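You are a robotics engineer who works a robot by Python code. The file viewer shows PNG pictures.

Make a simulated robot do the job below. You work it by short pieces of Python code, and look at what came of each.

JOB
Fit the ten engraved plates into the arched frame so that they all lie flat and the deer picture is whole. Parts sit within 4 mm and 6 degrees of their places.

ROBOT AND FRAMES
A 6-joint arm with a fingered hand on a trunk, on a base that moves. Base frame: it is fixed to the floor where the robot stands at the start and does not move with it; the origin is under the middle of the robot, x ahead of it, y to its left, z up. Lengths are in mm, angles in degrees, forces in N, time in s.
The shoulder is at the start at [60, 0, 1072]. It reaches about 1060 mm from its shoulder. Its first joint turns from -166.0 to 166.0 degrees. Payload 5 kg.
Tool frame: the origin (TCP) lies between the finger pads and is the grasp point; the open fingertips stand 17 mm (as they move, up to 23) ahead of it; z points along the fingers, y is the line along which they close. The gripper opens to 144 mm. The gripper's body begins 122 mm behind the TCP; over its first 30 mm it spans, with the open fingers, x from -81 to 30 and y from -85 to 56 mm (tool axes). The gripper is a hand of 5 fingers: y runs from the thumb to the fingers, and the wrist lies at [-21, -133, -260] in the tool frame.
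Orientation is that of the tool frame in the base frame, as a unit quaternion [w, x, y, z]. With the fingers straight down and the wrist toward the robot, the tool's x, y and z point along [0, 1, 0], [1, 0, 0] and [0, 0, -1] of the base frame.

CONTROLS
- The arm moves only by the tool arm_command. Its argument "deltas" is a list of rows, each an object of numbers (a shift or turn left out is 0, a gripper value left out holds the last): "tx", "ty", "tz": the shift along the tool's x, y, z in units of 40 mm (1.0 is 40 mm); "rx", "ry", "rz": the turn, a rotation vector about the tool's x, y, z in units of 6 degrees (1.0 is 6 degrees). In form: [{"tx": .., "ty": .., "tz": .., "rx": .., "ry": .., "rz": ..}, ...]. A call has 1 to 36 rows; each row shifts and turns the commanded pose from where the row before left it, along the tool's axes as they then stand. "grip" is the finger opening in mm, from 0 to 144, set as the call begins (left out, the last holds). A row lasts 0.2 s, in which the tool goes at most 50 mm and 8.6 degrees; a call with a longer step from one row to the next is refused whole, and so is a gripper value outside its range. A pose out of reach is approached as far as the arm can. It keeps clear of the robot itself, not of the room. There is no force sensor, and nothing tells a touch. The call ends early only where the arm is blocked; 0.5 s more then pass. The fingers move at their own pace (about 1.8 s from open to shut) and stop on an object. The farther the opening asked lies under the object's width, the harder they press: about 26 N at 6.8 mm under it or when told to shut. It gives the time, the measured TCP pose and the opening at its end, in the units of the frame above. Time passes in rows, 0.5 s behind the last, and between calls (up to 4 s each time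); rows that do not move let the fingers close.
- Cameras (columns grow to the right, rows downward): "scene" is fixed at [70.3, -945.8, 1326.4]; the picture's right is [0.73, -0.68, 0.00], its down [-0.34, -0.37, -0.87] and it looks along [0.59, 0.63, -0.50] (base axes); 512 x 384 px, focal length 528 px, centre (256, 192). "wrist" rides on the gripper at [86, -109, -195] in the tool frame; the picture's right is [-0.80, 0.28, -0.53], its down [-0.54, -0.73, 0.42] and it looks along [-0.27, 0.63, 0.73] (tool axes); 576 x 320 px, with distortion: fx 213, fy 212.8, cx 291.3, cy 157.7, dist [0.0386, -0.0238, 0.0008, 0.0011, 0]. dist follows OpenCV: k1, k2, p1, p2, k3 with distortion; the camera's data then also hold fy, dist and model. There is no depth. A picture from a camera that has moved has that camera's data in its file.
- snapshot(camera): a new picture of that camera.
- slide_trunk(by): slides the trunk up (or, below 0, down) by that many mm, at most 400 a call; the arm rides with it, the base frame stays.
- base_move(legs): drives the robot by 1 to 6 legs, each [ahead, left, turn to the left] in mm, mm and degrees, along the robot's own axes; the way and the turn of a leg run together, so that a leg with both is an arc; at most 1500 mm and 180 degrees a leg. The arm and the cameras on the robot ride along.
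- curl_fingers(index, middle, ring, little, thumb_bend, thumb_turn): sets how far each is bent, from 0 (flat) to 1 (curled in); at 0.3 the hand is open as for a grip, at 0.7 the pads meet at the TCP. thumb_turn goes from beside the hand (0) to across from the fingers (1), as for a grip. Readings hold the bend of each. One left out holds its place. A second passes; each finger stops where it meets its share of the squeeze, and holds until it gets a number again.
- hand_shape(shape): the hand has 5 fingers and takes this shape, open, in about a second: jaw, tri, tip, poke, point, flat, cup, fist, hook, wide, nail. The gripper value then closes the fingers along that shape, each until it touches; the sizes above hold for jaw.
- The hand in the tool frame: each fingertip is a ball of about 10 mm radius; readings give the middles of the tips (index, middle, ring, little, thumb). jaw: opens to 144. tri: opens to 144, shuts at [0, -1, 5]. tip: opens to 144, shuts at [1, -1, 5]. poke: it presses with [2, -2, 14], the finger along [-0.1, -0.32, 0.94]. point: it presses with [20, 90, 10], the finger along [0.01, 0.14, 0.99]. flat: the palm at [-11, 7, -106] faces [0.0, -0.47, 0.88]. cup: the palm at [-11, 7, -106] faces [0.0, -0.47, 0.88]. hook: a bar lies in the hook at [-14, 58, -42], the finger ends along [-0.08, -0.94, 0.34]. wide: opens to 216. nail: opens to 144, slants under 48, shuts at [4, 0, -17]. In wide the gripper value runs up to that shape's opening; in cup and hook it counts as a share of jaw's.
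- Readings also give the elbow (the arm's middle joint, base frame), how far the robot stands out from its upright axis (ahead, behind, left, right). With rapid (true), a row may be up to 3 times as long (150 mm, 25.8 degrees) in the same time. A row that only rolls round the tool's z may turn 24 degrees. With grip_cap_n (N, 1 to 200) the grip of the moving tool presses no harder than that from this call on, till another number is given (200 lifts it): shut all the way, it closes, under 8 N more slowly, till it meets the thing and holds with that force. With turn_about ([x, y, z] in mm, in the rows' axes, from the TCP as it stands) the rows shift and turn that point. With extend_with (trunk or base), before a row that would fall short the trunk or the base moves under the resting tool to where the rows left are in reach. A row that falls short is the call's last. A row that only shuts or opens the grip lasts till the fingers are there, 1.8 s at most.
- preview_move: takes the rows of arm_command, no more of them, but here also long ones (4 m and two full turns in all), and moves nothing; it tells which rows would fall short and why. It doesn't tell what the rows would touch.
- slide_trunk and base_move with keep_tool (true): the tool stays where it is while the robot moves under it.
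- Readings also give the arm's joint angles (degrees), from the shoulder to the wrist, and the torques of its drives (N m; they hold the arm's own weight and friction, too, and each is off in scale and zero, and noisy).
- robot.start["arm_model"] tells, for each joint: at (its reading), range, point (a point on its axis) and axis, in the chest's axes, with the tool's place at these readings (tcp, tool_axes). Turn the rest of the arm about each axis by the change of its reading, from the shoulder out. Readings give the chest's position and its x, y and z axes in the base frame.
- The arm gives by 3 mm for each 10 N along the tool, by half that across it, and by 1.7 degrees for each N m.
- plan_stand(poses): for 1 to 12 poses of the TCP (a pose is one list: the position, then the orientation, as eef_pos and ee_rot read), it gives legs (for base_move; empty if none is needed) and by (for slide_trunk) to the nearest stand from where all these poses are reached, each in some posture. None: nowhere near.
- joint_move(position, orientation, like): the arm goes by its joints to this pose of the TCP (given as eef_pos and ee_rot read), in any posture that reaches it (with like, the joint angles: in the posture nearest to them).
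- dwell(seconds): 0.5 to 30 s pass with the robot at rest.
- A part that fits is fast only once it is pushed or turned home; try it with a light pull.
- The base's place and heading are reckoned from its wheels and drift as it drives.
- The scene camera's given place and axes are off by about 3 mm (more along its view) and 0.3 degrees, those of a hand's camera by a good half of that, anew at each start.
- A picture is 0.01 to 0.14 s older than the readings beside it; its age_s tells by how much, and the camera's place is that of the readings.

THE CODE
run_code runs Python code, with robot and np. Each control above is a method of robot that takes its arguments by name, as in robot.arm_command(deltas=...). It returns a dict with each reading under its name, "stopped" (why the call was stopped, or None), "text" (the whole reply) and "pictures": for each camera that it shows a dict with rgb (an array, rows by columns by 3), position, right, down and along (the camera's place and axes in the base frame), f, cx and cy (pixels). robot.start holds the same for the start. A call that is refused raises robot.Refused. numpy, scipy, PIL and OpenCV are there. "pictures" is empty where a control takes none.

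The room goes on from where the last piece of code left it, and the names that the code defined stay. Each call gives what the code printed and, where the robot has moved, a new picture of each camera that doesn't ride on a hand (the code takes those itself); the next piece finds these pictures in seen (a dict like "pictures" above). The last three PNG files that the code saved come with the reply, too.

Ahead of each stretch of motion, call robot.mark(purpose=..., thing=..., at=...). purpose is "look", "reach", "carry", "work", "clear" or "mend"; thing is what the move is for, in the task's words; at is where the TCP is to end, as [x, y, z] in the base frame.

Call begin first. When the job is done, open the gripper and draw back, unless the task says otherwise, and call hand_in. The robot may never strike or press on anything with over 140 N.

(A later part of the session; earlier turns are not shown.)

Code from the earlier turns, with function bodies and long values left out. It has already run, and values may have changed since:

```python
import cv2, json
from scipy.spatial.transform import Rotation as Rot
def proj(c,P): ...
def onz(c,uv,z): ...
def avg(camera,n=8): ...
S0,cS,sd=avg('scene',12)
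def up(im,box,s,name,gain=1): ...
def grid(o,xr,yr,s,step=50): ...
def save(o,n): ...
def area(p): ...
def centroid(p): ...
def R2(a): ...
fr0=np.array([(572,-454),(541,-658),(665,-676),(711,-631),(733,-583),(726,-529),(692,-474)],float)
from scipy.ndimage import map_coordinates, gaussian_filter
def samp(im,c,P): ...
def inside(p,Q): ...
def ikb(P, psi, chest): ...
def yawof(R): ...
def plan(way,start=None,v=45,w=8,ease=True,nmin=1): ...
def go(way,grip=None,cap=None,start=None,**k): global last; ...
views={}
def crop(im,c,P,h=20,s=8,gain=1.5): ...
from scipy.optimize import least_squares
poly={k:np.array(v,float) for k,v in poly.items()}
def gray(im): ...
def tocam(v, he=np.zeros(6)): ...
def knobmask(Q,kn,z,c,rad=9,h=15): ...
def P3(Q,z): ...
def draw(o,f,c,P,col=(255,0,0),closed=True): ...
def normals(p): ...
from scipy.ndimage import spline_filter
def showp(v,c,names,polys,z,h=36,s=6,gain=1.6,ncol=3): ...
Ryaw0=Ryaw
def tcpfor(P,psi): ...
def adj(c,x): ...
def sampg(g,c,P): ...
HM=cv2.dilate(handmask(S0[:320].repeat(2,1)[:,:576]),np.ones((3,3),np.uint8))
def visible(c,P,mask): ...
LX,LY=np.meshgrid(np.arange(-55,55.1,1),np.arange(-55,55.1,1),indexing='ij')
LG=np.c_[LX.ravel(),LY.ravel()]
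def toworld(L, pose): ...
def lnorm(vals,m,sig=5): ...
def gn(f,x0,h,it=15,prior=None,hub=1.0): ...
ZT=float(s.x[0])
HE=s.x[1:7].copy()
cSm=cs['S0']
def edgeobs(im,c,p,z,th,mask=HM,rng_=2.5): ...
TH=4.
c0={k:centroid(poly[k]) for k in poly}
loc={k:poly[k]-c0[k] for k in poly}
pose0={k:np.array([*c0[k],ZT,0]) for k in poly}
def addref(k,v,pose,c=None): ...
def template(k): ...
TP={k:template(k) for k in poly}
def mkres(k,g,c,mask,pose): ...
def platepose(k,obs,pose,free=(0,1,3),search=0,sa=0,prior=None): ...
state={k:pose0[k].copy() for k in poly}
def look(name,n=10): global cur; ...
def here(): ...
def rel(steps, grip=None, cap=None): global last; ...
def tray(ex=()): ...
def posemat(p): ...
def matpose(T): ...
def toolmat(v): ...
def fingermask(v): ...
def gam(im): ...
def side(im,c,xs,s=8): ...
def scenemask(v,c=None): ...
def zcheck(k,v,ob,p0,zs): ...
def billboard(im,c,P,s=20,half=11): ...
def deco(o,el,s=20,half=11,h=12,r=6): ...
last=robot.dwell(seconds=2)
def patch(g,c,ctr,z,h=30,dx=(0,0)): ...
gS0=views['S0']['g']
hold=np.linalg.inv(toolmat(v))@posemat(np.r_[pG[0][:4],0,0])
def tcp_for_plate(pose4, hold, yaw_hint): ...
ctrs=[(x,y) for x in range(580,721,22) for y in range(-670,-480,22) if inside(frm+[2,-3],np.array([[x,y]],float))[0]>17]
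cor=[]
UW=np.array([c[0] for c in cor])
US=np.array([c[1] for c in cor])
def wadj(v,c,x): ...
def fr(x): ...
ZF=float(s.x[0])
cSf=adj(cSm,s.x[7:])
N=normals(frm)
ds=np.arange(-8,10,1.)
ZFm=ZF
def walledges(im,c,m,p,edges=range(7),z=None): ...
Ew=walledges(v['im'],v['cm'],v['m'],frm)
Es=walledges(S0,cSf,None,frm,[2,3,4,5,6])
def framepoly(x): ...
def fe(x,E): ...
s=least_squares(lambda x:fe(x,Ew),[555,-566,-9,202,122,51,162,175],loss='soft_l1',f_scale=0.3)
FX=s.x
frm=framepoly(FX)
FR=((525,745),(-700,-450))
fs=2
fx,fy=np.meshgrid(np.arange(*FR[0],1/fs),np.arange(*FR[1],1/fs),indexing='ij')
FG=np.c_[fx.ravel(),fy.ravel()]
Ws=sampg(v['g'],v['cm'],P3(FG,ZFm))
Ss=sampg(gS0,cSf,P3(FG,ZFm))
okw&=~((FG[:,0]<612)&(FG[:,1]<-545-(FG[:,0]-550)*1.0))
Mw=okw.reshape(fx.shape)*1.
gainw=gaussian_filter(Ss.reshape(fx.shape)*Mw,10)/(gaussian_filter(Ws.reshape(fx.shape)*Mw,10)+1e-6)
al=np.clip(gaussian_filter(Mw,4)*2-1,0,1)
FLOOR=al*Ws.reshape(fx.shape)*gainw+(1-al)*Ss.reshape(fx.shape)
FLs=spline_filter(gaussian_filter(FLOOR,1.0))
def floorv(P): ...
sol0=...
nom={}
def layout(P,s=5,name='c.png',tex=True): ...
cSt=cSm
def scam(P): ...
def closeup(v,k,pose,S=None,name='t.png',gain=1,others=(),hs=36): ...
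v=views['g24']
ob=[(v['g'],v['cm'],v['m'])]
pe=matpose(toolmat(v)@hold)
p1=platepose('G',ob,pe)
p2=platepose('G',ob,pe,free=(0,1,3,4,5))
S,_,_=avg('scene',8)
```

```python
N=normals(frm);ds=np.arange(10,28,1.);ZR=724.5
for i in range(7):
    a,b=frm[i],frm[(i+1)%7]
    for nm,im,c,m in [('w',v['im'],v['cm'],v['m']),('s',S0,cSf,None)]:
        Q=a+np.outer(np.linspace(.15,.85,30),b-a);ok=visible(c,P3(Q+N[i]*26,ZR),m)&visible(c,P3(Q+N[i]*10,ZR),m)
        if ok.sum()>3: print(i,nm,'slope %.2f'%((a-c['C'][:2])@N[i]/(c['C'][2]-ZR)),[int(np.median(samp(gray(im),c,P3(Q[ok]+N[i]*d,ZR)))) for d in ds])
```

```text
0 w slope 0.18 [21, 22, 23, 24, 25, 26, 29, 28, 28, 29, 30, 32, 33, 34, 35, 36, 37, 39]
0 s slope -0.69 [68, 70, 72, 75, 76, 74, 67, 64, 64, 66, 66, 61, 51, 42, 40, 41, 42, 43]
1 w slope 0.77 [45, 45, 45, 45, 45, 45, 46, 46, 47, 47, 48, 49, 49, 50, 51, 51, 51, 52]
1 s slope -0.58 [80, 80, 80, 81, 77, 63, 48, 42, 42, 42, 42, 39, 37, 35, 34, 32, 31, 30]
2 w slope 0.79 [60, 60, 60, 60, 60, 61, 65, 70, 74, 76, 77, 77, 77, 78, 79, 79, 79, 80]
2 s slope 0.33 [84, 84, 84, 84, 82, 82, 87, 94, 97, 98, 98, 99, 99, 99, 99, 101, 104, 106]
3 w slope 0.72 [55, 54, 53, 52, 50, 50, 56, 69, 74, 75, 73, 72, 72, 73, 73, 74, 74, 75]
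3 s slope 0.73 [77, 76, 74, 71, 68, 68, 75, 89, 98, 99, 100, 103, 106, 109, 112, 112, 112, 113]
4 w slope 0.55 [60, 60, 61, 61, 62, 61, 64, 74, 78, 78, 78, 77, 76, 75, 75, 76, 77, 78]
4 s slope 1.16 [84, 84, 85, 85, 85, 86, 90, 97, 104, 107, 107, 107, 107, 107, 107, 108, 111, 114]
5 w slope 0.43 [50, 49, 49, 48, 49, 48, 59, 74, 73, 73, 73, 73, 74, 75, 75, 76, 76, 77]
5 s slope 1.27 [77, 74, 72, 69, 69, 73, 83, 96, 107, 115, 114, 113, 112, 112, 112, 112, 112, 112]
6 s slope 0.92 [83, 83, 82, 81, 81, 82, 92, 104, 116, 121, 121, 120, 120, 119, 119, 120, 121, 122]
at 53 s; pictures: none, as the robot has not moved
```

```python
tiles=[]
for cx_ in (565,635,705):
    for cy_ in (-670,-600,-530,-460):
        Q=LG+[cx_,cy_];d=inside(frm,Q);box=(np.abs(LG)<=35).all(1)
        for kind,mm,z in (('f',box&(d>1.5),ZFm),('r',box&(d<-4)&(d>-20),ZR)):
            if mm.sum()>150: tiles.append(dict(kind=kind,P=P3(Q,z),all=mm,m=np.zeros(len(LG),bool),val=np.zeros(len(LG))))
def occl(c,P,poses,margin=3.):
    ok=np.ones(len(P),bool)
    for k,p in poses.items():
        d=P-c['C']
        for z in (p[2],p[2]-TH):
            Q=(c['C']+d*((z-c['C'][2])/d[:,2])[:,None])[:,:2];ok&=inside(toworld(loc[k],p)[:,:2],Q)<-margin
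        ok&=knobmask(P[:,:2],p[:2],P[0,2],c,8,p[2]-P[0,2]+12)
    return ok
def infr(ex=()): return {k:p for k,p in state.items() if k not in ex and p[1]<-430}
def tileref(v,poses,minnew=1.25,excl=None):
    for t in tiles:
        m=t['all'].copy();P=t['P'][m];ok=visible(v['cm'],P,v['m'])&occl(v['cm'],P,poses)
        if excl is not None: ok&=~excl(P)
        m[m]=ok
        if m.sum()>max(150,minnew*t['m'].sum()): t['m']=m;t['val'][:]=0;t['val'][m]=sampg(v['g'],v['cm'],t['P'][m])
def locate(v,poses,c=None,pr=(.9,.9,.8,.08,.08,.1),held=None,quiet=False):
    c=c or tocam(v,HE);x=np.zeros(6);inframe=v['p'][1]<-420
    F=[(k,mkres(k,v['g'],c,v['m'],p),p) for k,p in poses.items()];F=[(k,(lambda cc,fn=fn,p=p:fn(cc,p))) for k,fn,p in F if fn]
    if inframe:
        oc=dict(infr());oc.update(held or {})
        for i,t in enumerate(tiles):
            m=t['m'].copy()
            if not m.any():continue
            P=t['P'][m];m[m]=visible(c,P,v['m'])&occl(c,P,oc)
            if m.sum()<200:continue
            a=lnorm(t['val'][m],m);P=t['P'][m]
            F.append((t['kind']+str(i),(lambda cc,a=a,P=P,m=m:lnorm(sampg(v['g'],cc,P),m)-a)))
    cc=lambda x:wadj(v,c,x)
    f=lambda x:np.concatenate([fn(cc(x)) for k,fn in F])
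    x=gn(f,x,[.2,.2,.2,.05,.05,.05],prior=(np.zeros(6),4/np.array(pr)**2),hub=0.7)
    v['cm']=cc(x);v['pm']=v['p']+x[:3];v['Rm']=Rot.from_rotvec(np.radians(x[3:])).as_matrix()@v['R']
    if not quiet: print('locate',np.round(x,2),' '.join('%s:%.2f'%(k,np.mean(fn(v['cm'])**2)) for k,fn in F))
    return x
v=views['g24']
tileref(v,{'G':p1[0]},excl=lambda P:(P[:,0]<612)&(P[:,1]<-545-(P[:,0]-550)))
print([(t['kind'],int(t['m'].sum())) for t in tiles])
FU=R2(FX[2])@[1,0];FL=R2(FX[2])@[0,1]
def delta_to(v,pcur,ptgt):
    # TCP shift and turn that take the held plate from pcur to ptgt
    da=(ptgt[3]-pcur[3]+180)%360-180;off=np.array(pcur[:3])-v['pm'];off2=np.r_[R2(da)@off[:2],off[2]]
    return np.r_[np.array(ptgt[:3])-off2-v['pm'],da]
tg=nom['G'].copy();tg[:2]+=2*FU+2*FL;tg[2]=ZFm+TH+2.0
d=delta_to(v,p1[0],tg);print(d)
hold=np.linalg.inv(toolmat(v))@posemat(p1[0])
rel([(d[0]*.4,d[1]*.4,-3,d[3]*.4),(d[0]*.5,d[1]*.5,-6,d[3]*.5),(d[0]*.1,d[1]*.1,-5,d[3]*.1),(0,0,d[2]+14)]);print(last['joint torques'])
def measure(name,k,n=12):
    global hold
    v=look(name,n);v['m']=fingermask(v);v['pm']=v['p'];v['Rm']=v['R'];pe=matpose(toolmat(v)@hold)
    locate(v,infr(k) if v['p'][1]<-420 else tray(k),held={k:pe});pe=matpose(toolmat(v)@hold);ob=[(v['g'],v['cm'],v['m'])]
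    a=platepose(k,ob,pe);b=platepose(k,ob,a[0],free=(0,1,3,4,5))
    print('tcp',np.round(v['pm'],2),'exp',np.round(pe,2),'\n fit',np.round(a[0],2),a[1:],'\n tilt fit',np.round(b[0],2),b[1:]);return v,a[0]
v,pc=measure('g25','G');S,_,_=avg('scene',8);closeup(v,'G',pc,S,others=[P3(frm,ZFm)],gain=1.3)
```

```text
[('f', 0), ('r', 0), ('f', 496), ('r', 0), ('f', 2340), ('r', 179), ('f', 0), ('r', 0), ('f', 2595), ('r', 1009), ('f', 4627), ('f', 5041), ('f', 993), ('r', 513), ('f', 730), ('r', 1217), ('f', 3521), ('r', 980), ('f', 2884), ('r', 1189), ('f', 173), ('r', 0)]
[  4.69337346   1.23546339 -17.37380636   3.2564129 ]
t 54.1 pos [ 568.4 -644.9  718.6] yaw -65.04 tilt [-0.17 -0.27] w 4.6 stop None q [36.8, 10.4, 0.0, 113.2, -46.1, 32.4, 49.3] chest 833.7
[0.16, -24.54, 0.46, -15.13, -0.97, -1.44, 0.0]
locate [-0.24  0.23  0.93  0.01  0.03 -0.03] f2:0.26 f4:0.01 f8:0.03 r9:0.26 f10:0.13 f11:0.18 f12:0.01 r13:0.01 f14:0.06 r15:0.02 f16:0.01 r17:0.02 f18:0.01 r19:0.01
tcp [ 567.76 -645.49  718.86] exp [ 5.7100e+02 -6.4166e+02  7.2481e+02 -7.9970e+01 -3.1000e-01  8.0000e-02] 
 fit [ 5.7112e+02 -6.4166e+02  7.2481e+02 -7.9690e+01 -3.1000e-01  8.0000e-02] (0.21, 574) 
 tilt fit [ 5.7111e+02 -6.4170e+02  7.2481e+02 -7.9900e+01 -3.5000e-01  5.5000e-01] (0.21, 575)
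at 54 s; pictures: scene, t.png
```

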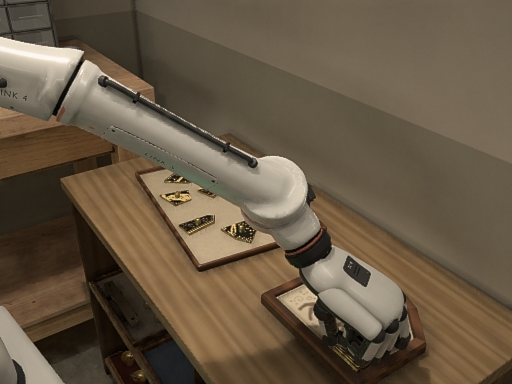

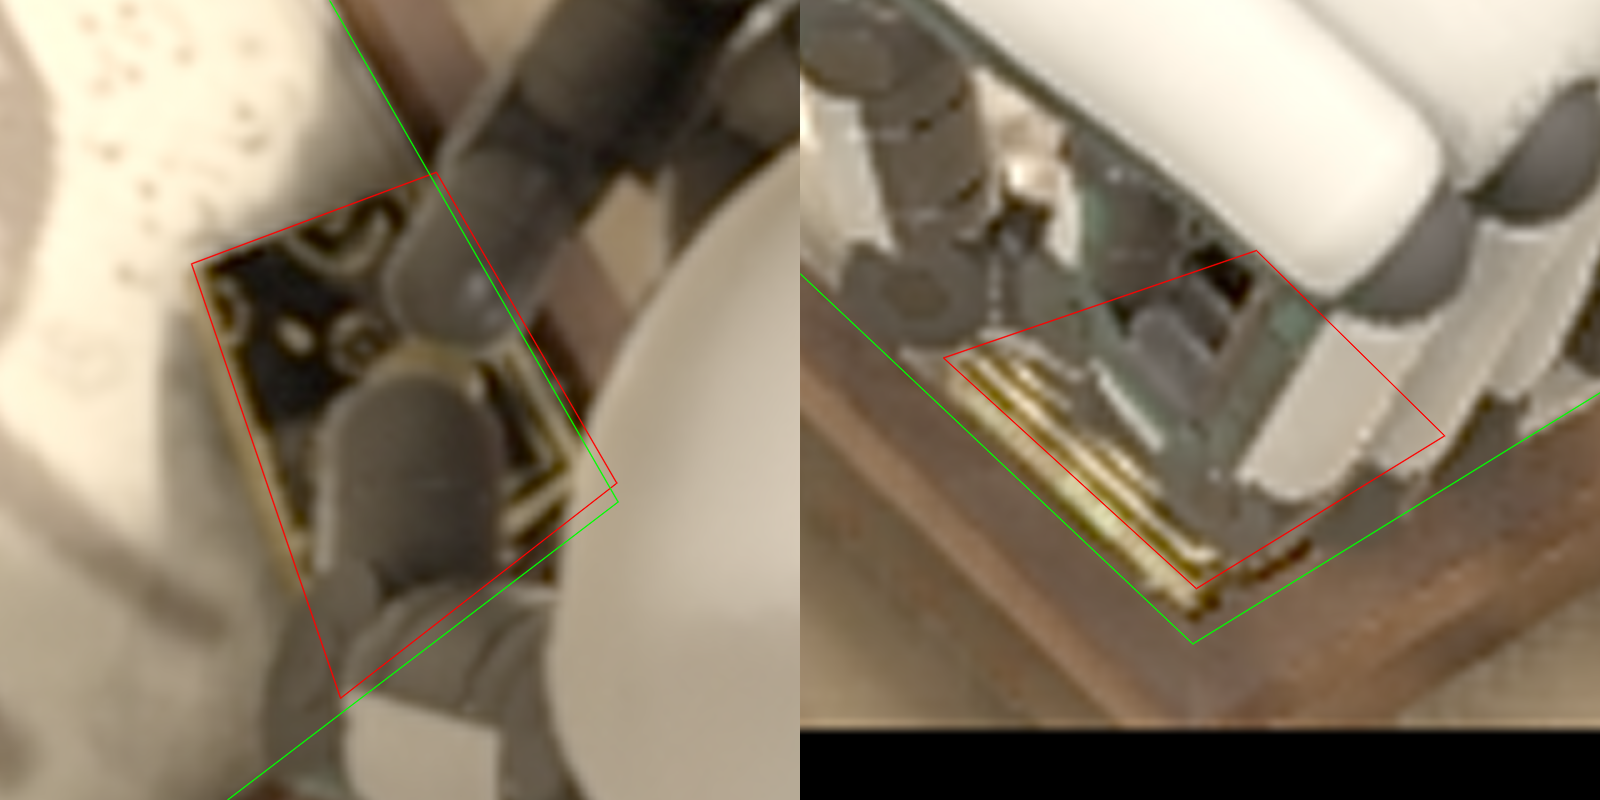

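```python
tg=nom['G'].copy();tg[2]=ZFm+TH-1.0
d=delta_to(v,pc,tg);print(d);hold=np.linalg.inv(toolmat(v))@posemat(pc)
rel([(d[0]*.6,d[1]*.6,-0.5,d[3]),(d[0]*.4,d[1]*.4,-0.8),(0,0,d[2]+1.3)]);print(last['joint torques'])
v,pc=measure('g26','G');S,_,_=avg('scene',8);closeup(v,'G',pc,S,others=[P3(frm,ZFm)],gain=1.3)
```

```text
[-3.36422189 -2.45567088 -2.84336154 -0.11401212]
t 54.9 pos [ 565.7 -647.3  717.7] yaw -65.04 tilt [-0.06 -0.25] w 5.0 stop None q [37.3, 10.4, 0.0, 113.4, -45.9, 31.8, 49.1] chest 833.8
[-0.52, -21.38, 1.09, -12.76, -0.74, -1.14, 0.0]
locate [-0.43 -0.79  0.99 -0.    0.02 -0.03] f2:0.29 f4:0.04 f8:0.03 r9:0.08 f10:0.13 f11:0.21 f12:0.01 r13:0.04 f14:0.07 r15:0.02 f16:0.01 r17:0.02 f18:0.01 r19:0.01
tcp [ 564.58 -648.42  717.96] exp [ 5.6794e+02 -6.4459e+02  7.2392e+02 -7.9730e+01 -3.7000e-01 -2.0000e-02] 
 fit [ 5.6794e+02 -6.4449e+02  7.2392e+02 -8.0760e+01 -3.7000e-01 -2.0000e-02] (0.19, 571) 
 tilt fit [ 5.6793e+02 -6.4459e+02  7.2392e+02 -8.1260e+01  1.0000e-02  1.2600e+00] (0.19, 573)
at 55 s; pictures: scene, t.png
```

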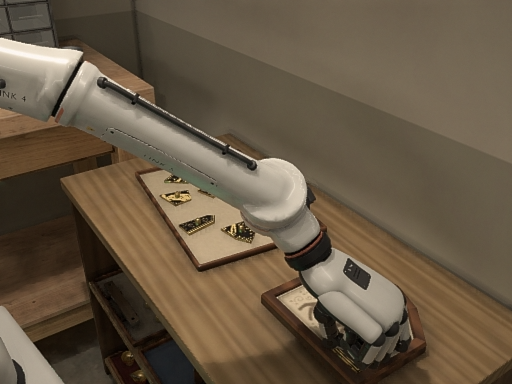

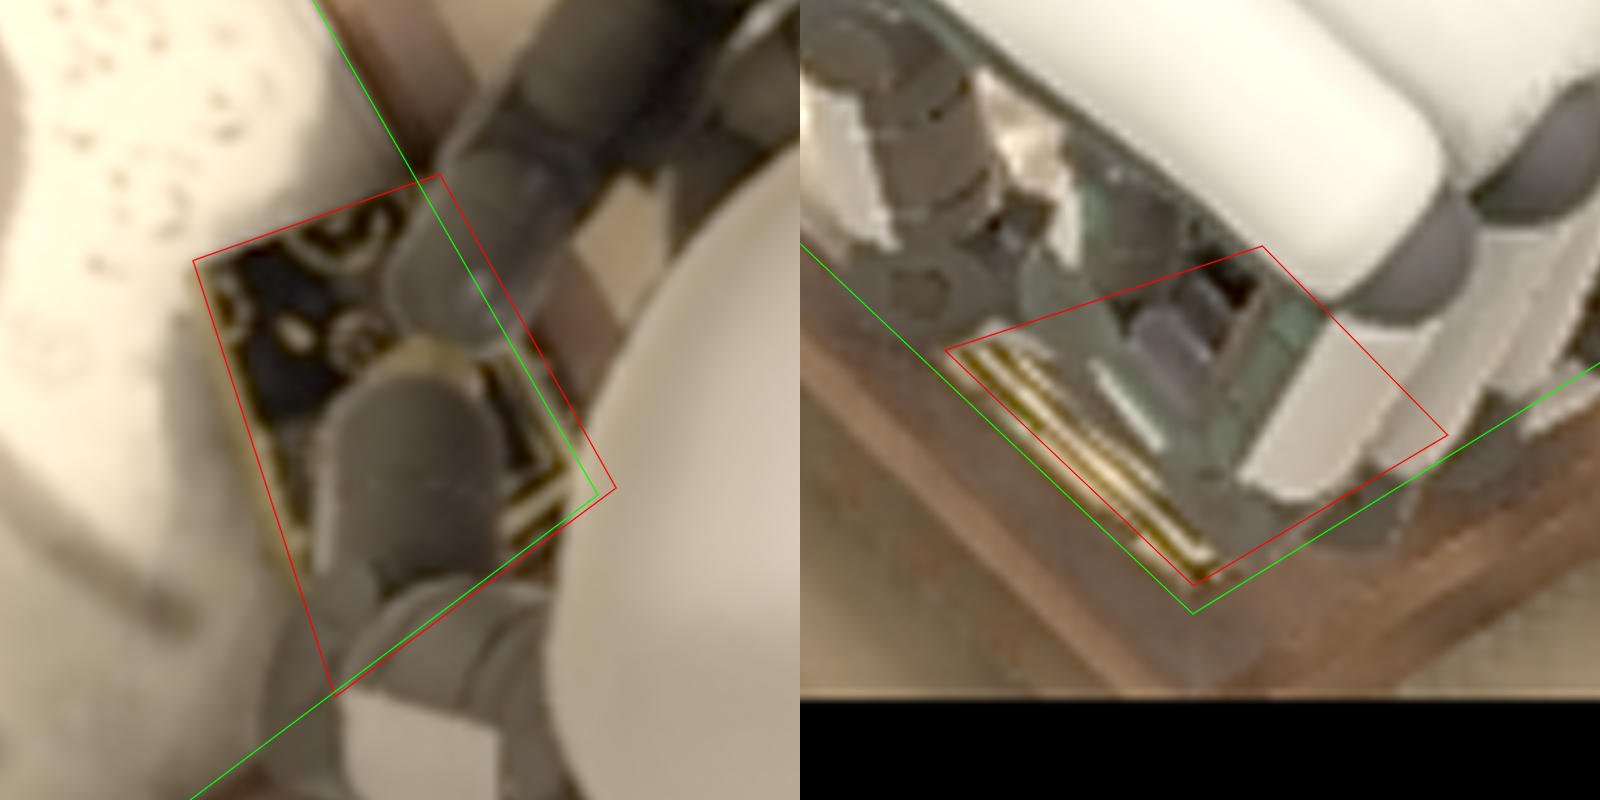

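```python
TH=5.;ZP=723.9
for k in nom: nom[k][2]=ZP
rel([(0,0.2,1.7,0.9)])
robot.mark(purpose='clear',thing='plate G',at=[565,-648,745])
rel([(0,0,0),(0,0,0),(0,0,0.5),(0,0,5),(0,2,11),(1,6,11)],grip=20)
state['G']=nom['G'].copy()
def survey(name,ks=None,S=False):
    v=look(name);v['m']=fingermask(v);locate(v,infr(ks or ()));ob=[(v['g'],v['cm'],v['m'])]
    for k in (ks or infr()):
        try:
            a=platepose(k,ob,state[k]);print(k,np.round(a[0],2),a[1:],'off nominal',np.round(a[0]-nom[k],2));v.setdefault('fit',{})[k]=a[0]
        except Exception as e: print(k,'unseen')
    return v
v=survey('g27','G');S,_,_=avg('scene',8);closeup(v,'G',v['fit']['G'],S,others=[P3(frm,ZFm)],gain=1.3)
```

```text
t 55.6 pos [ 565.2 -647.1  717.6] yaw -64.35 tilt [-0.22 -0.05] w 4.8 stop None q [37.5, 10.2, 0.0, 113.5, -44.8, 31.4, 47.4] chest 833.6
t 58.0 pos [ 563.3 -637.6  745.6] yaw -64.23 tilt [-0.17 -0.27] w 20.3 stop None q [36.7, 7.3, 0.0, 113.0, -43.1, 35.1, 43.8] chest 833.7
locate [-0.36 -0.6   1.29 -0.02 -0.04 -0.1 ] f2:0.28 f4:0.03 f8:0.03 r9:0.24 f10:0.13 f11:0.20 f12:0.01 r13:0.04 f14:0.05 r15:0.02 f16:0.01 r17:0.02 f18:0.01 r19:0.01
G [ 567.43 -643.6   723.9   -79.44] (0.32, 1010) off nominal [-0.33  0.53  0.    0.36]
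at 58 s; pictures: scene, t.png
```

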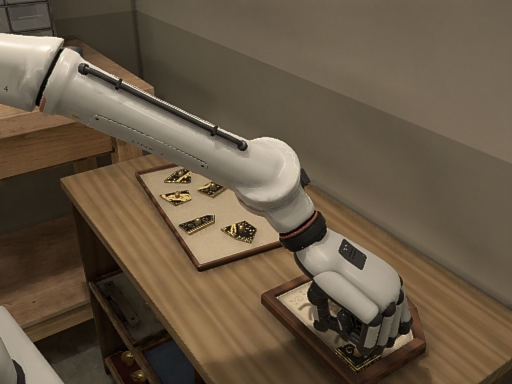

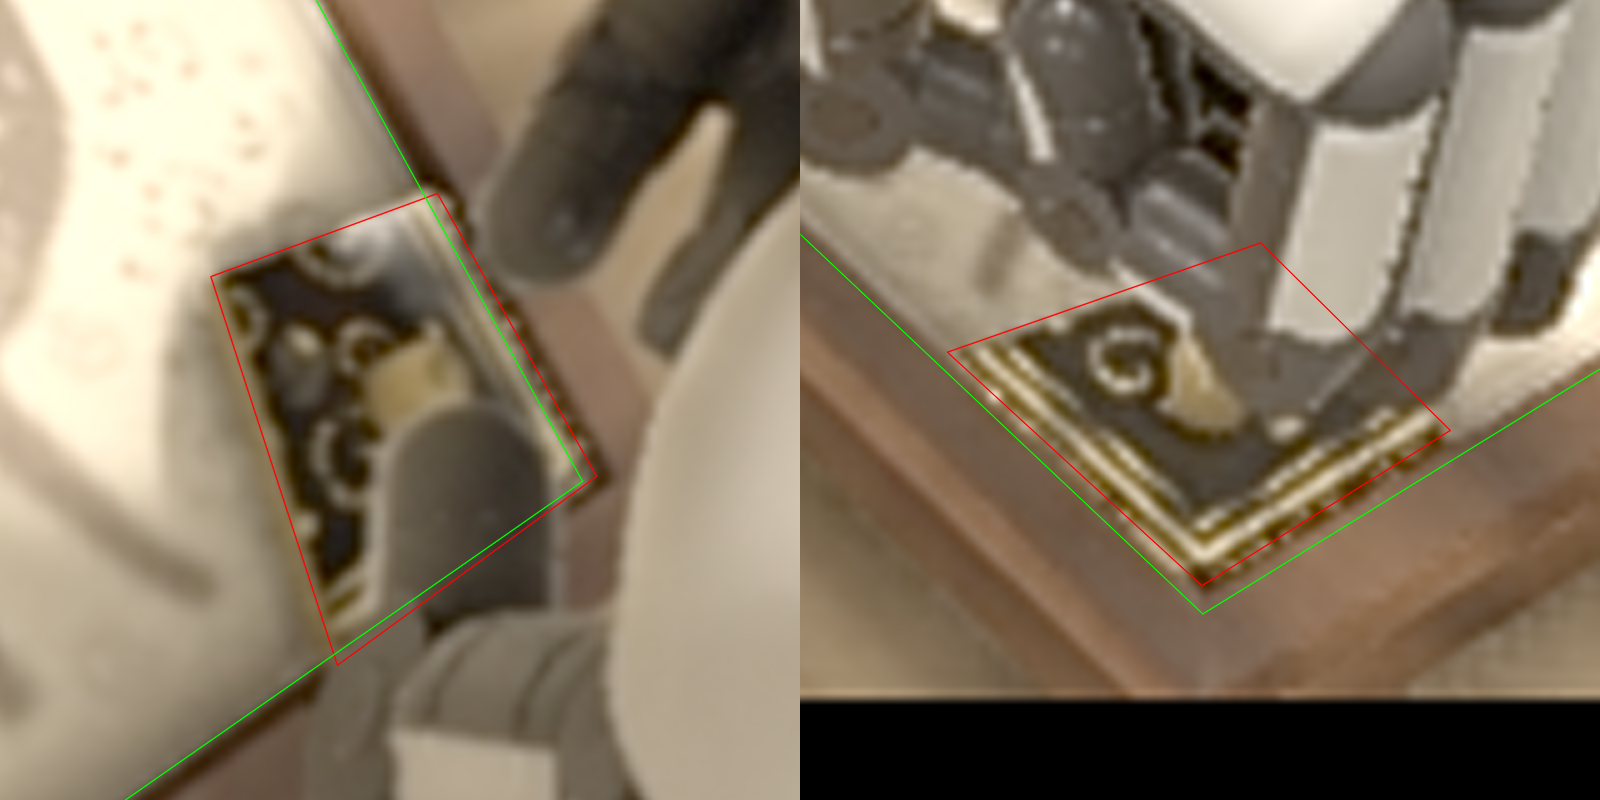

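```python
state['G']=v['fit']['G'];tileref(v,infr(),excl=lambda P:(P[:,0]<612)&(P[:,1]<-545-(P[:,0]-550)))
Vx={1:(703,-512),2:(664.6,-544.2),3:(666.6,-583.6),4:(661.4,-591),5:(666,-652.2),6:(675.6,-666.4),7:(726.4,-589),8:(617.4,-591.8),9:(604.6,-571),10:(614.6,-531.4),11:(621.6,-528.2),12:(631,-478),13:(563.6,-516.4),14:(554,-574.4),15:(547.6,-611),16:(600.6,-631),17:(589.6,-673)}
onb={1:5,6:2,7:4,12:6,13:0,14:0,15:0,17:1}
cells=dict(A=[2,3,4,8,9,10,11],B=[8,16,15,14,9],C=[10,9,14,13],D=['f6',1,2,11,12],E=[7,'f4','f3',6,5,4,3],F=[12,11,10,13,'f0'],G=[16,17,'f1',15],H=[1,'f5',7,3,2],I=[4,5,16,8],J=[5,6,'f2',17,16])
def cellpoly(k,V): return np.array([frm[int(a[1])] if isinstance(a,str) else V[a] for a in cells[k]])
EO={}
for k in cells:
    L=[]
    for n in ['a1','a2','g0b','g2','g8','g12_2']:
        if k=='G' and n!='a1':continue
        vv=views[n];c=vv['cm'];p=poly[k];o=edgeobs(vv['im'],c,p,ZT,TH,cv2.dilate(vv['m']|HM,np.ones((5,5),np.uint8)))
        if len(o): L.append(np.c_[np.where(o[:,3:4]>0,onz(c,o[:,1:3],ZT-TH),onz(c,o[:,1:3],ZT))[:,:2]-c0[k],o[:,5],o[:,3]])
    EO[k]=np.vstack(L)
keys=list(cells);vk=list(Vx)
def unpack(x):
    V={a:np.array(Vx[a])+x[2*i:2*i+2] for i,a in enumerate(vk)};P={k:nom0[k]+np.r_[x[34+3*i:36+3*i],0,x[36+3*i]] for i,k in enumerate(keys)};return V,P,x[-3:]
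nom0={k:p.copy() for k,p in nom.items()}
def tres(x,det=False):
    V,P,(dl,bias,nb)=unpack(x);r=[];D={}
    for k in keys:
        cp=cellpoly(k,V);Q=toworld(EO[k][:,:2],P[k])[:,:2];N=normals(cp);d=Q@N.T-(cp*N).sum(1);j=d.argmax(1)
        e=d.max(1)+dl-bias/EO[k][:,2]*0-nb*EO[k][:,3];w=EO[k][:,2]/np.sqrt(np.bincount(j)[j]/6+1);r.append(e*w/0.25);D[k]=[round(float(np.median(e[j==i])),1) if (j==i).sum()>2 else None for i in range(len(cp))]
    if det:return D
    Nf=normals(frm);r.append([(V[a]-frm[i])@Nf[i]/0.02 for a,i in onb.items()]);r.append(x[34:64]/np.tile([.5,.5,.8],10));r.append(x[:34]/3);r.append([bias])
    return np.concatenate(r)
s=least_squares(tres,np.r_[np.zeros(64),0.5,0,0],loss='soft_l1');V,Pn,dl=unpack(s.x);print('apparent inset, -, near bias',np.round(dl,2));print(tres(s.x,True))
def inset(cp,d):
    N=normals(cp);b=(cp*N).sum(1)-d;return np.array([np.linalg.solve(N[[i-1,i]],b[[i-1,i]]) for i in range(len(cp))])
locold=dict(loc)
for k in keys:
    q=inset(cellpoly(k,V),1.0);L=(q-Pn[k][:2])@R2(Pn[k][3]);print(k,np.round(Pn[k]-nom0[k],2),'centroid',np.round(centroid(L),2));loc[k]=L;nom[k]=Pn[k]
layout(nom)
save(showp(views['g8']['im'],views['g8']['cm'],'EAIJFH',{k:toworld(loc[k],pose0[k])[:,:2] for k in keys},ZT,h=52,s=5,ncol=3),'b.png')
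```

```text
apparent inset, -, near bias [0.52 0.   0.08]
{'A': [-0.2, 0.3, 0.2, 0.0, 0.1, -0.0, 0.4], 'B': [0.3, -0.0, 0.3, -0.0, 0.0], 'C': [0.3, -0.0, 0.3, -0.2], 'D': [None, 0.0, 0.1, 0.0, 0.3], 'E': [-0.0, 0.1, 0.3, -0.2, -0.0, 0.3, -0.0], 'F': [0.0, -0.0, -0.0, 0.1, 0.0], 'G': [-0.5, 0.0, -0.3, 0.1], 'H': [0.0, 0.0, -0.1, -0.1, -0.1], 'I': [0.2, -0.1, 0.2, -0.1], 'J': [-0.1, -0.1, 0.0, -0.2, 0.0]}
A [ 0.62  1.28  0.   -0.25] centroid [-0.4  0.5]
B [-0.57 -0.69  0.    0.07] centroid [0.53 0.15]
C [-1.18  0.42  0.    0.28] centroid [0.26 0.12]
D [ 0.64 -0.64  0.   -0.2 ] centroid [ 0.32 -0.21]
E [-0.13 -1.08  0.   -0.3 ] centroid [0.57 0.36]
F [-0.25 -0.13  0.   -0.02] centroid [-0.13  0.71]
G [ 0.19 -0.22  0.   -0.09] centroid [0.36 0.05]
H [-0.04  0.21  0.    0.42] centroid [0.4  0.17]
I [-0.81 -1.02  0.   -0.4 ] centroid [0.41 0.05]
J [ 0.3  -0.54  0.   -0.44] centroid [0.06 0.03]
at 58 s; pictures: c.png, b.png
```

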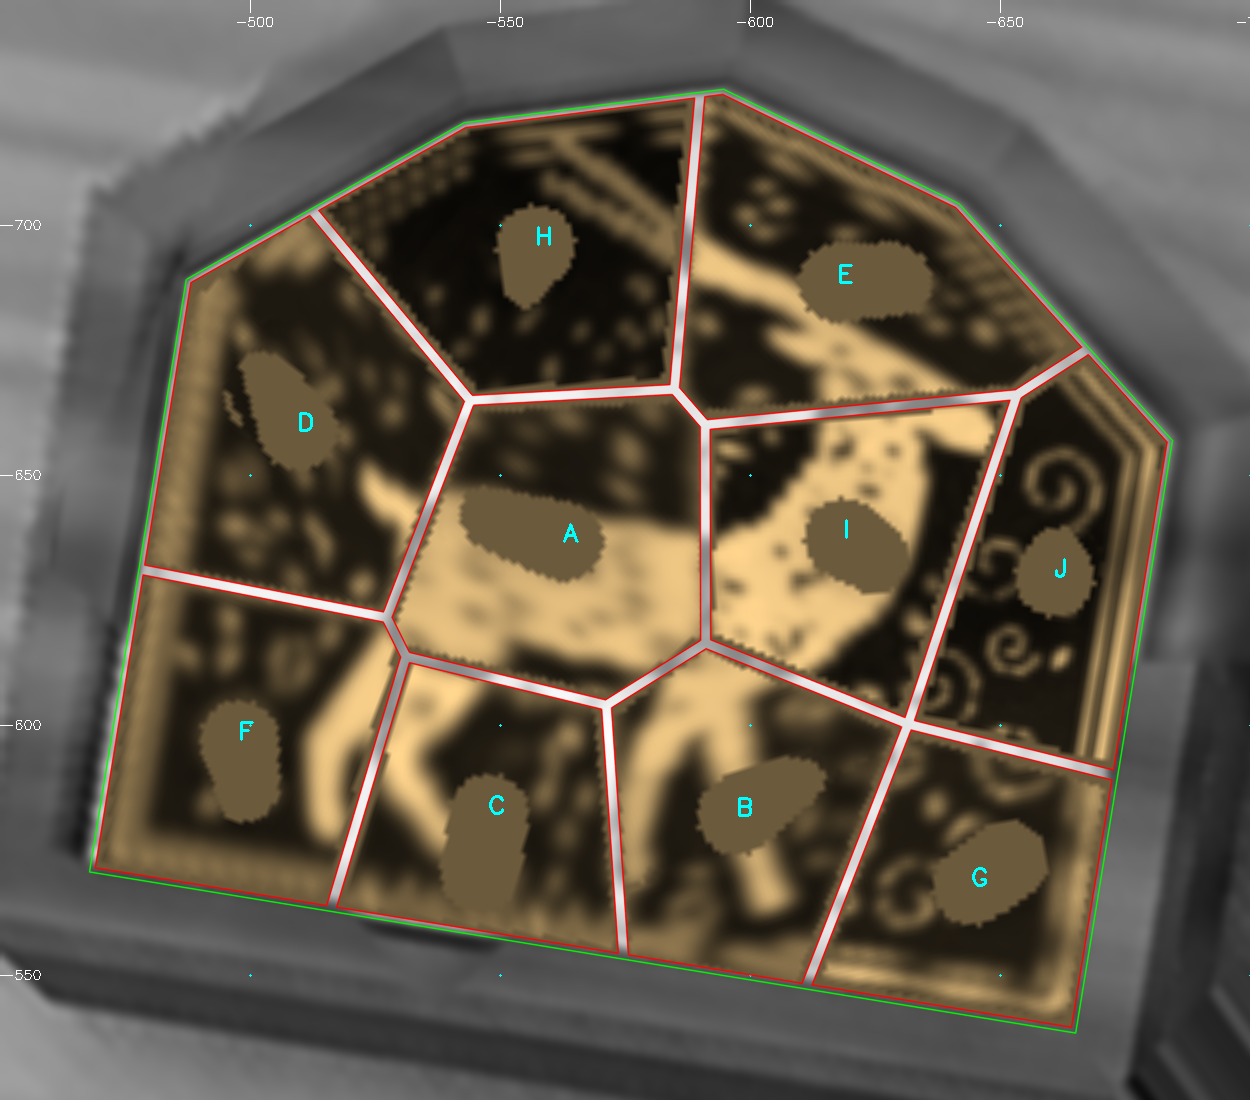

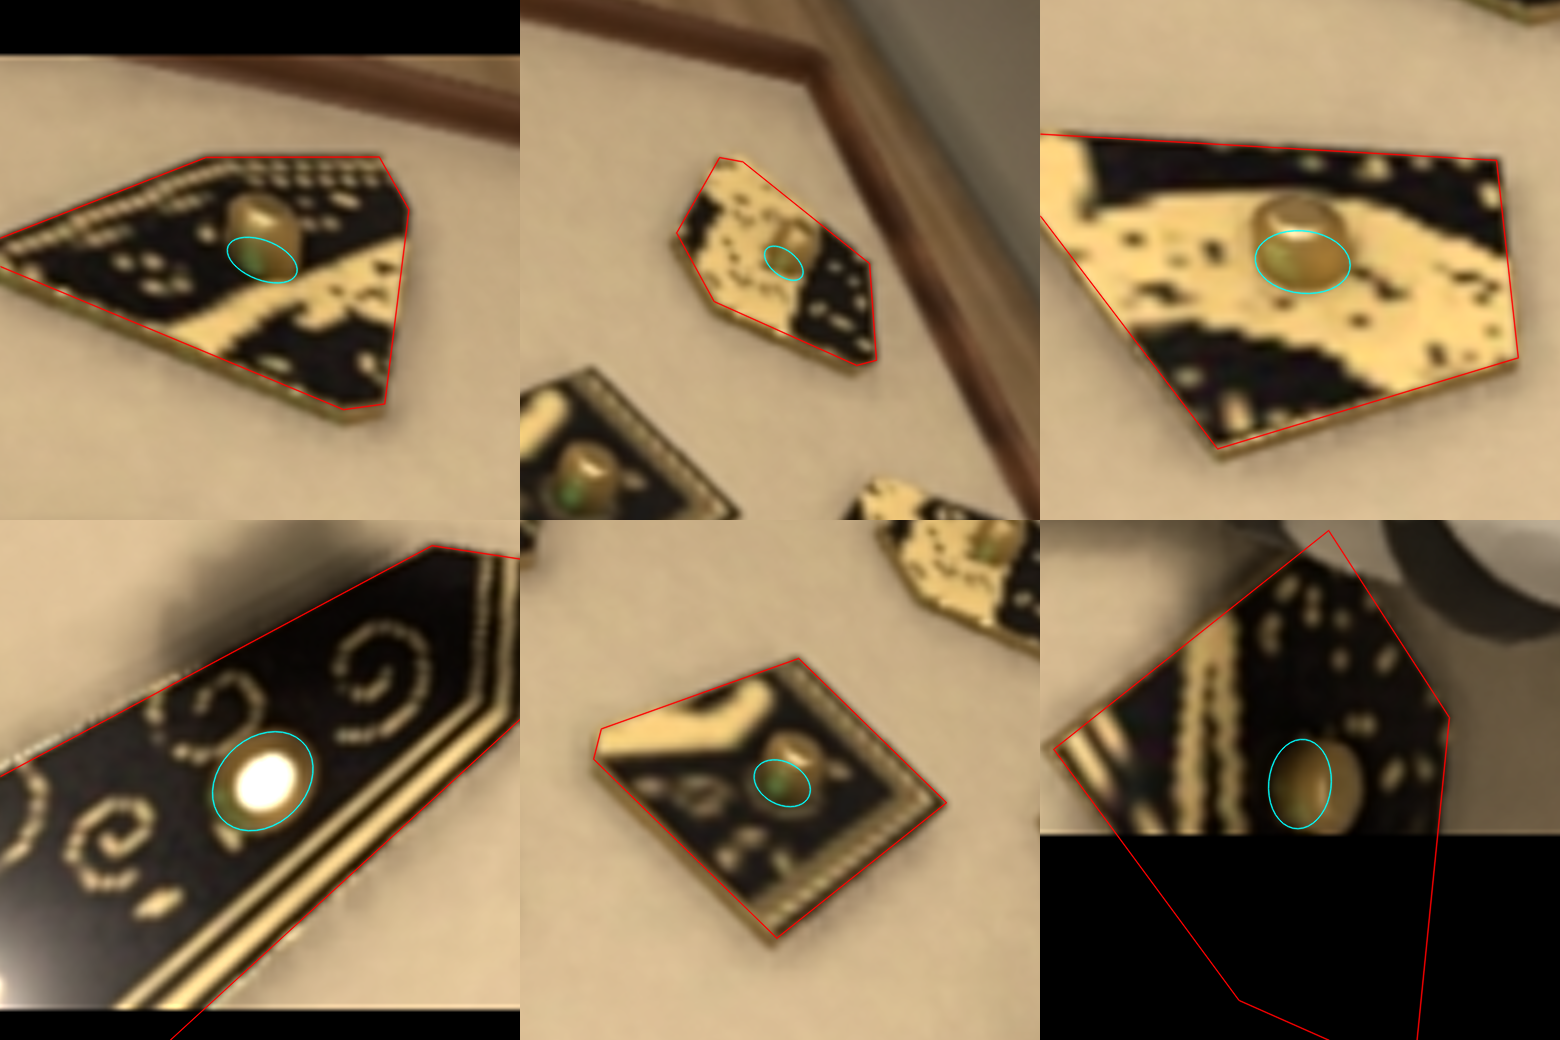

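```python
TP={k:template(k) for k in keys}
def lane(k,psi,j,P=None):
    P=P or nom;d=Ryaw0(psi).T@np.r_[P[j][:2]-P[k][:2],0];x,y=d[:2]
    return np.hypot(max(abs(x)-11,0),max(-50-y,y-32,0))-6
chest=np.array([60.5,-250.3,833.7])
def reach(P,psi):
    q,ok=ikb(P,psi,chest);return ok and q[3]>30 and abs(q[6])<165 and q[5]<140
for k in keys:
    if k=='G':continue
    out=[]
    for j in keys:
        if j==k:continue
        bad=[p for p in range(-150,71,5) if lane(k,p,j)<3]
        if bad:out.append('%s:%d..%d'%(j,bad[0],bad[-1]))
    pr=[p for p in range(-150,130,10) if reach([*pose0[k][:2],706],p) and reach([*pose0[k][:2],750],p)];pl=[p for p in range(-170,90,10) if reach([*nom[k][:2],718],p) and reach([*nom[k][:2],750],p)]
    print(k,'rot %.0f'%nom[k][3],'pick',pr[0],pr[-1],'place',pl[0],pl[-1],' '.join(out))
```

```text
A rot 44 pick -70 80 place -160 80 C:-35..0 D:-130..-95
B rot -72 pick -100 90 place -170 70 C:-110..-70 G:50..70
C rot 163 pick -110 90 place -170 70 B:70..70 F:-125..-85
D rot 52 pick -120 100 place -160 80 A:50..70
E rot -138 pick -90 120 place -150 60 I:-20..20
F rot 159 pick -110 120 place -170 80 C:55..70
H rot -173 pick -150 110 place -150 80 A:-10..20
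I rot -176 pick -120 120 place -160 70 A:-105..-70 B:-35..-5 J:55..70
J rot -9 pick -150 110 place -160 70 I:-125..-75
at 58 s; pictures: none, as the robot has not moved
```

```python
GP=np.array([4.0,-1.5,0]);ZG=ZT-6.4;seq=[0]
NAME=dict(A='plate A (deer body)',B='plate B (forelegs)',C='plate C (hind leg, bottom)',D='plate D (tail, upper left)',E='plate E (head)',F='plate F (bottom left corner)',G='plate G (bottom right corner)',H='plate H (antler tips)',I='plate I (neck)',J='plate J (right edge)')
def nm(k): seq[0]+=1;return '%s_%d'%(k,seq[0])
def knobxy(k,p): return toworld(centroid(loc[k])[None],p)[0,:2]
def traylook(k):
    v=look(nm(k));v['m']=fingermask(v);oth=tray(k);ob=None
    try: locate(v,oth)
    except Exception as e: v['cm']=tocam(v,HE);v['pm']=v['p']+[0,0,0.5];v['cm']['C']=v['cm']['C']+[0,0,0.5];v['Rm']=v['R'];print('no references')
    ob=[(v['g'],v['cm'],v['m'])];a=platepose(k,ob,state[k]);rk=v['Rm'].T@(np.r_[knobxy(k,a[0]),ZT]-v['pm'])
    print('tcp',np.round(v['pm'],2),'plate',np.round(a[0],2),a[1:],'moved',np.round(a[0]-state[k],2),'knob in tool',np.round(rk,2));state[k]=a[0];return v
def approach(k,psi,pre=()):
    p,R=here();y0=yawof(R);T=tcpfor([*knobxy(k,state[k]),728],psi);u=np.array(T[:2])-p[:2];u/=np.linalg.norm(u)
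    way=list(pre)+[(*(p[:2]+u*45),754,y0+(psi-y0)*0.1),(*(np.array(T[:2])-u*30),744,psi-(psi-y0)*0.06),T]
    t=robot.preview_move(deltas=plan(way,start=(p,R)))['text'].split('\n')[0];print(t);assert t.startswith('every')
    robot.mark(purpose='reach',thing=NAME[k],at=[round(float(T[0])),round(float(T[1])),705]);go(way,start=(p,R))
    v=traylook(k);closeup(v,k,state[k]);return v
v=approach('J',-45);up(v['im'],(0,0,576,320),2,'w.png',1.5)
```

```text
every row is in reach
t 60.8 pos [ 621.9 -186.3  730.8] yaw -44.97 tilt [ 0.26 -0.02] w 20.3 stop None q [-20.4, 2.3, 0.0, 121.2, -61.7, 57.5, 79.2] chest 833.7
locate [-2.66  1.01  0.68 -0.06  0.09 -0.09] A:0.14 B:0.07 C:0.07 D:0.12 E:0.05 F:0.02 H:0.10 I:0.02
tcp [ 619.75 -185.69  730.6 ] plate [ 6.2312e+02 -1.8369e+02  7.1172e+02 -3.0000e-02] (0.1, 1025) moved [-0.11  0.27  0.   -0.03] knob in tool [ 3.82  0.94 18.89]
at 61 s; pictures: scene, t.png, w.png
```

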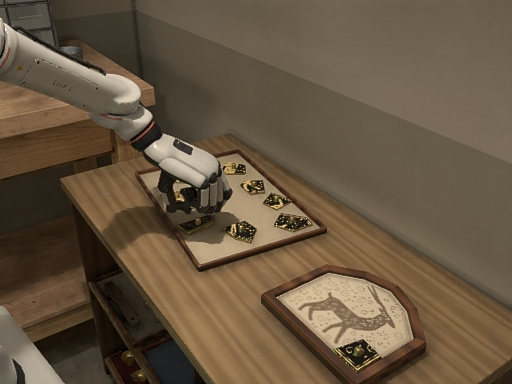

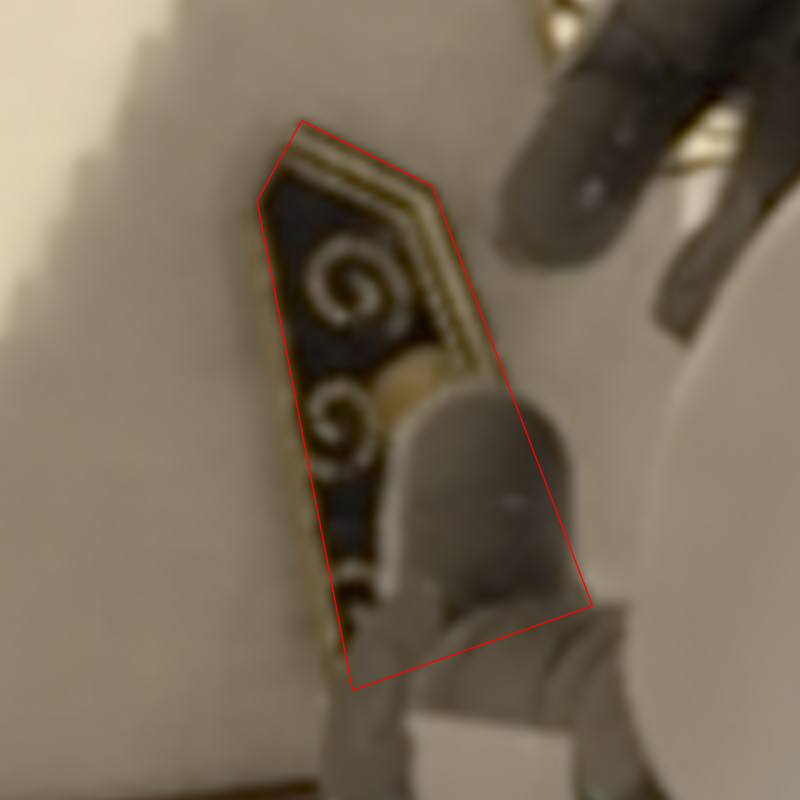

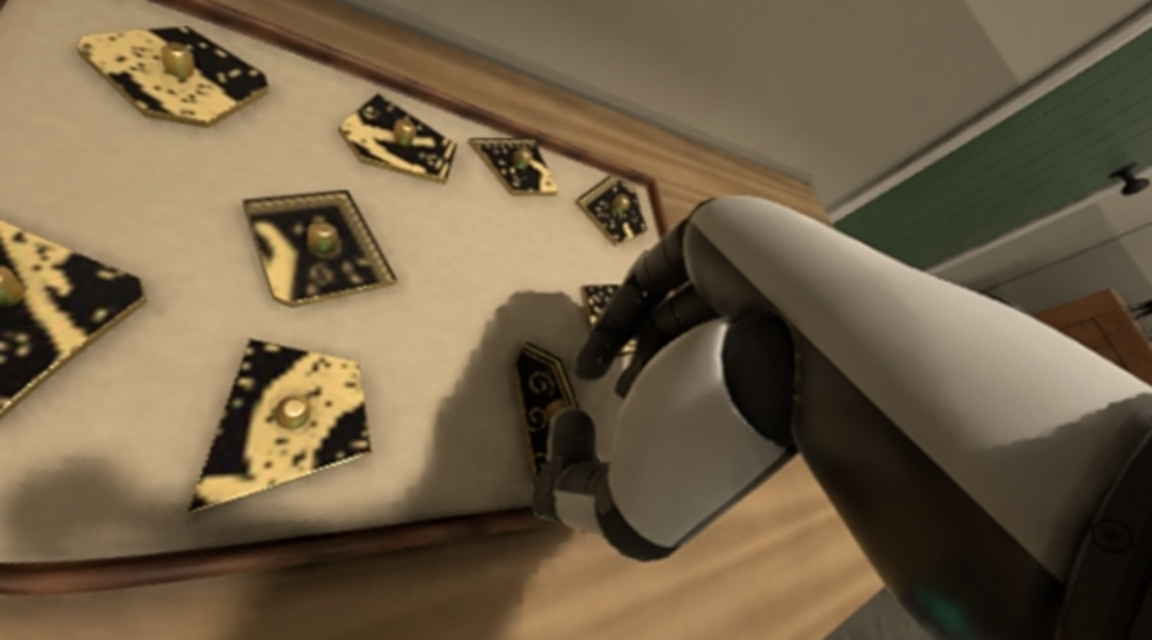

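```python
last=robot.dwell(seconds=0.5);v=traylook('J')
def addedges(v,ks):
    for k in ks:
        p=toworld(loc[k],state[k])[:,:2];c=v['cm'];o=edgeobs(v['im'],c,p,ZT,TH,cv2.dilate(v['m'],np.ones((7,7),np.uint8)))
        if len(o):
            Q=np.where(o[:,3:4]>0,onz(c,o[:,1:3],ZT-TH),onz(c,o[:,1:3],ZT))[:,:2];EO[k]=np.vstack([EO[k],np.c_[(Q-state[k][:2])@R2(state[k][3]),o[:,5],o[:,3]]])
def retile():
    global V
    s=least_squares(tres,np.r_[np.zeros(64),0.5,0,0],loss='soft_l1');V,Pn,dl=unpack(s.x);print('inset',np.round(dl,2),tres(s.x,True))
    print({k:np.round(Pn[k]-nom[k],1)[[0,1,3]].tolist() for k in keys})
    for k in keys: loc[k]=(inset(cellpoly(k,V),1.0)-Pn[k][:2])@R2(Pn[k][3]);nom[k]=Pn[k]
def learn(v,ks):
    for k in ks: addref(k,v,state[k]);TP[k]=template(k)
    addedges(v,ks)
learn(v,'ABCDEFI');retile()
```

```text
locate [-2.04  0.92  0.28  0.04  0.08 -0.13] A:0.15 B:0.07 C:0.07 D:0.12 E:0.05 F:0.02 H:0.09 I:0.02
tcp [ 618.71 -186.14  730.34] plate [ 6.2311e+02 -1.8364e+02  7.1172e+02 -1.5000e-01] (0.1, 1044) moved [-0.    0.06  0.   -0.11] knob in tool [ 4.86  1.38 18.64]
inset [0.53 0.   0.16] {'A': [-0.2, 0.2, 0.1, 0.1, 0.0, -0.1, 0.4], 'B': [0.3, 0.0, 0.1, -0.0, 0.1], 'C': [0.2, 0.2, 0.0, -0.1], 'D': [None, 0.0, 0.1, 0.2, 0.2], 'E': [-0.0, 0.1, 0.3, -0.2, -0.0, 0.4, 0.0], 'F': [0.0, -0.1, -0.0, 0.0, 0.0], 'G': [-0.6, 0.0, -0.4, 0.0], 'H': [-0.0, 0.0, -0.1, -0.2, -0.0], 'I': [0.2, -0.1, 0.2, -0.1], 'J': [-0.1, -0.1, 0.0, -0.2, 0.0]}
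{'A': [-0.0, -0.1, -0.1], 'B': [0.1, -0.1, 0.2], 'C': [0.2, 0.1, 0.3], 'D': [0.0, -0.2, 0.0], 'E': [-0.0, 0.0, 0.0], 'F': [0.0, 0.0, -0.0], 'G': [-0.0, 0.0, 0.0], 'H': [0.1, -0.1, -0.1], 'I': [0.1, 0.1, -0.0], 'J': [-0.0, 0.0, 0.0]}
at 61 s; pictures: scene
```

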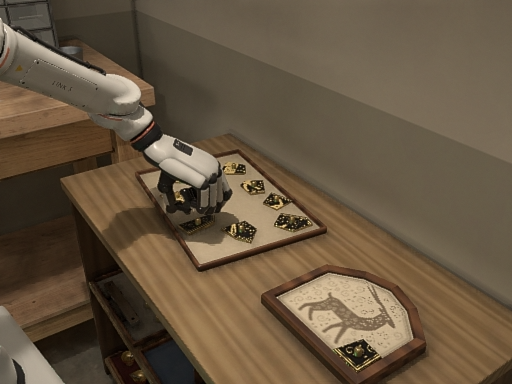

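```python
def gdelta(k,v): return np.r_[knobxy(k,state[k]),ZG]-v['Rm']@GP-v['pm']
def descend(k,v):
    d=gdelta(k,v);h=d[2]
    rel([(d[0]*.6,d[1]*.6,h*.2),(d[0]*.4,d[1]*.4,h*.34),(0,0,h*.26),(0,0,h*.14),(0,0,h*.06)]);print(last['joint torques'])
    v=traylook(k);print('left',np.round(gdelta(k,v),2));return v
def squeeze(k):
    global hold
    rel([(0,0,0)]*4,grip=0,cap=200);print(last['joint torques'],np.array(last['fingertips'])[[0,4]].tolist())
    v=traylook(k);hold=np.linalg.inv(toolmat(v))@posemat(state[k]);return v
v=descend('J',v);closeup(v,'J',state['J'])
```

```text
t 63.0 pos [ 626.4 -188.4  707.3] yaw -45.08 tilt [0.32 0.13] w 20.3 stop None q [-19.8, 4.7, 0.0, 122.3, -62.9, 54.1, 83.1] chest 833.7
[0.78, -18.69, 0.31, -12.17, -1.53, -0.33, 0.1]
locate [-3.87  1.59  0.59  0.03  0.06 -0.14] A:0.01 B:0.01 C:0.03 D:0.09 E:0.00 F:0.01 I:0.01
tcp [ 623.64 -187.67  706.28] plate [ 6.2308e+02 -1.8363e+02  7.1172e+02  2.4000e-01] (0.07, 661) moved [-0.03  0.01  0.    0.39] knob in tool [ 2.57 -3.2  -5.42]
left [-2.24  0.18 -0.99]
at 63 s; pictures: scene, t.png
```

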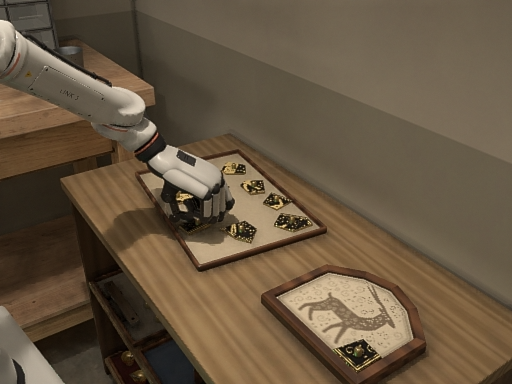

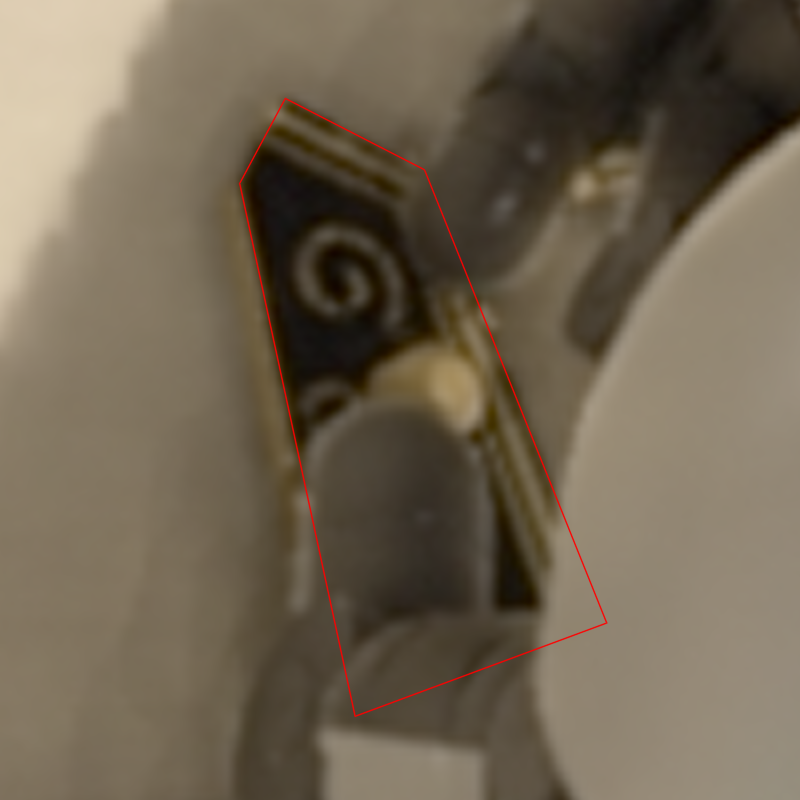

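```python
d=gdelta('J',v);rel([(d[0]*.8,d[1]*.8,d[2])]);v=traylook('J');print('left',np.round(gdelta('J',v),2))
v=squeeze('J');closeup(v,'J',state['J'])
```

```text
t 63.5 pos [ 625.2 -188.5  705. ] yaw -45.08 tilt [0.42 0.18] w 19.7 stop None q [-19.8, 4.5, 0.0, 122.6, -63.0, 53.9, 83.4] chest 833.8
locate [-2.75  0.03  0.46 -0.    0.06 -0.15] A:0.01 B:0.01 C:0.03 D:0.09 E:0.00 F:0.00 I:0.01
tcp [ 622.58 -188.38  705.77] plate [ 6.2293e+02 -1.8368e+02  7.1172e+02  3.6000e-01] (0.09, 673) moved [-0.15 -0.05  0.    0.12] knob in tool [ 3.69 -3.03 -5.93]
left [-1.33  0.84 -0.47]
t 65.0 pos [ 624.6 -188.5  706. ] yaw -45.08 tilt [0.47 0.07] w 5.4 stop None q [-19.8, 4.5, 0.0, 122.7, -63.1, 54.0, 83.5] chest 833.7
[-0.06, -18.3, 0.63, -11.85, -1.3, -0.16, -0.06] [[4.7, 10.4, -16.0], [3.3, -16.9, -19.2]]
locate [-2.25  0.83  0.19  0.05  0.05 -0.13] A:0.01 B:0.01 C:0.03 D:0.09 E:0.00 F:0.00 I:0.01
tcp [ 621.72 -188.38  705.35] plate [ 622.94 -183.14  711.72   -0.93] (0.17, 625) moved [ 0.01  0.54  0.   -1.29] knob in tool [ 4.68 -2.79 -6.35]
at 65 s; pictures: scene, t.png
```

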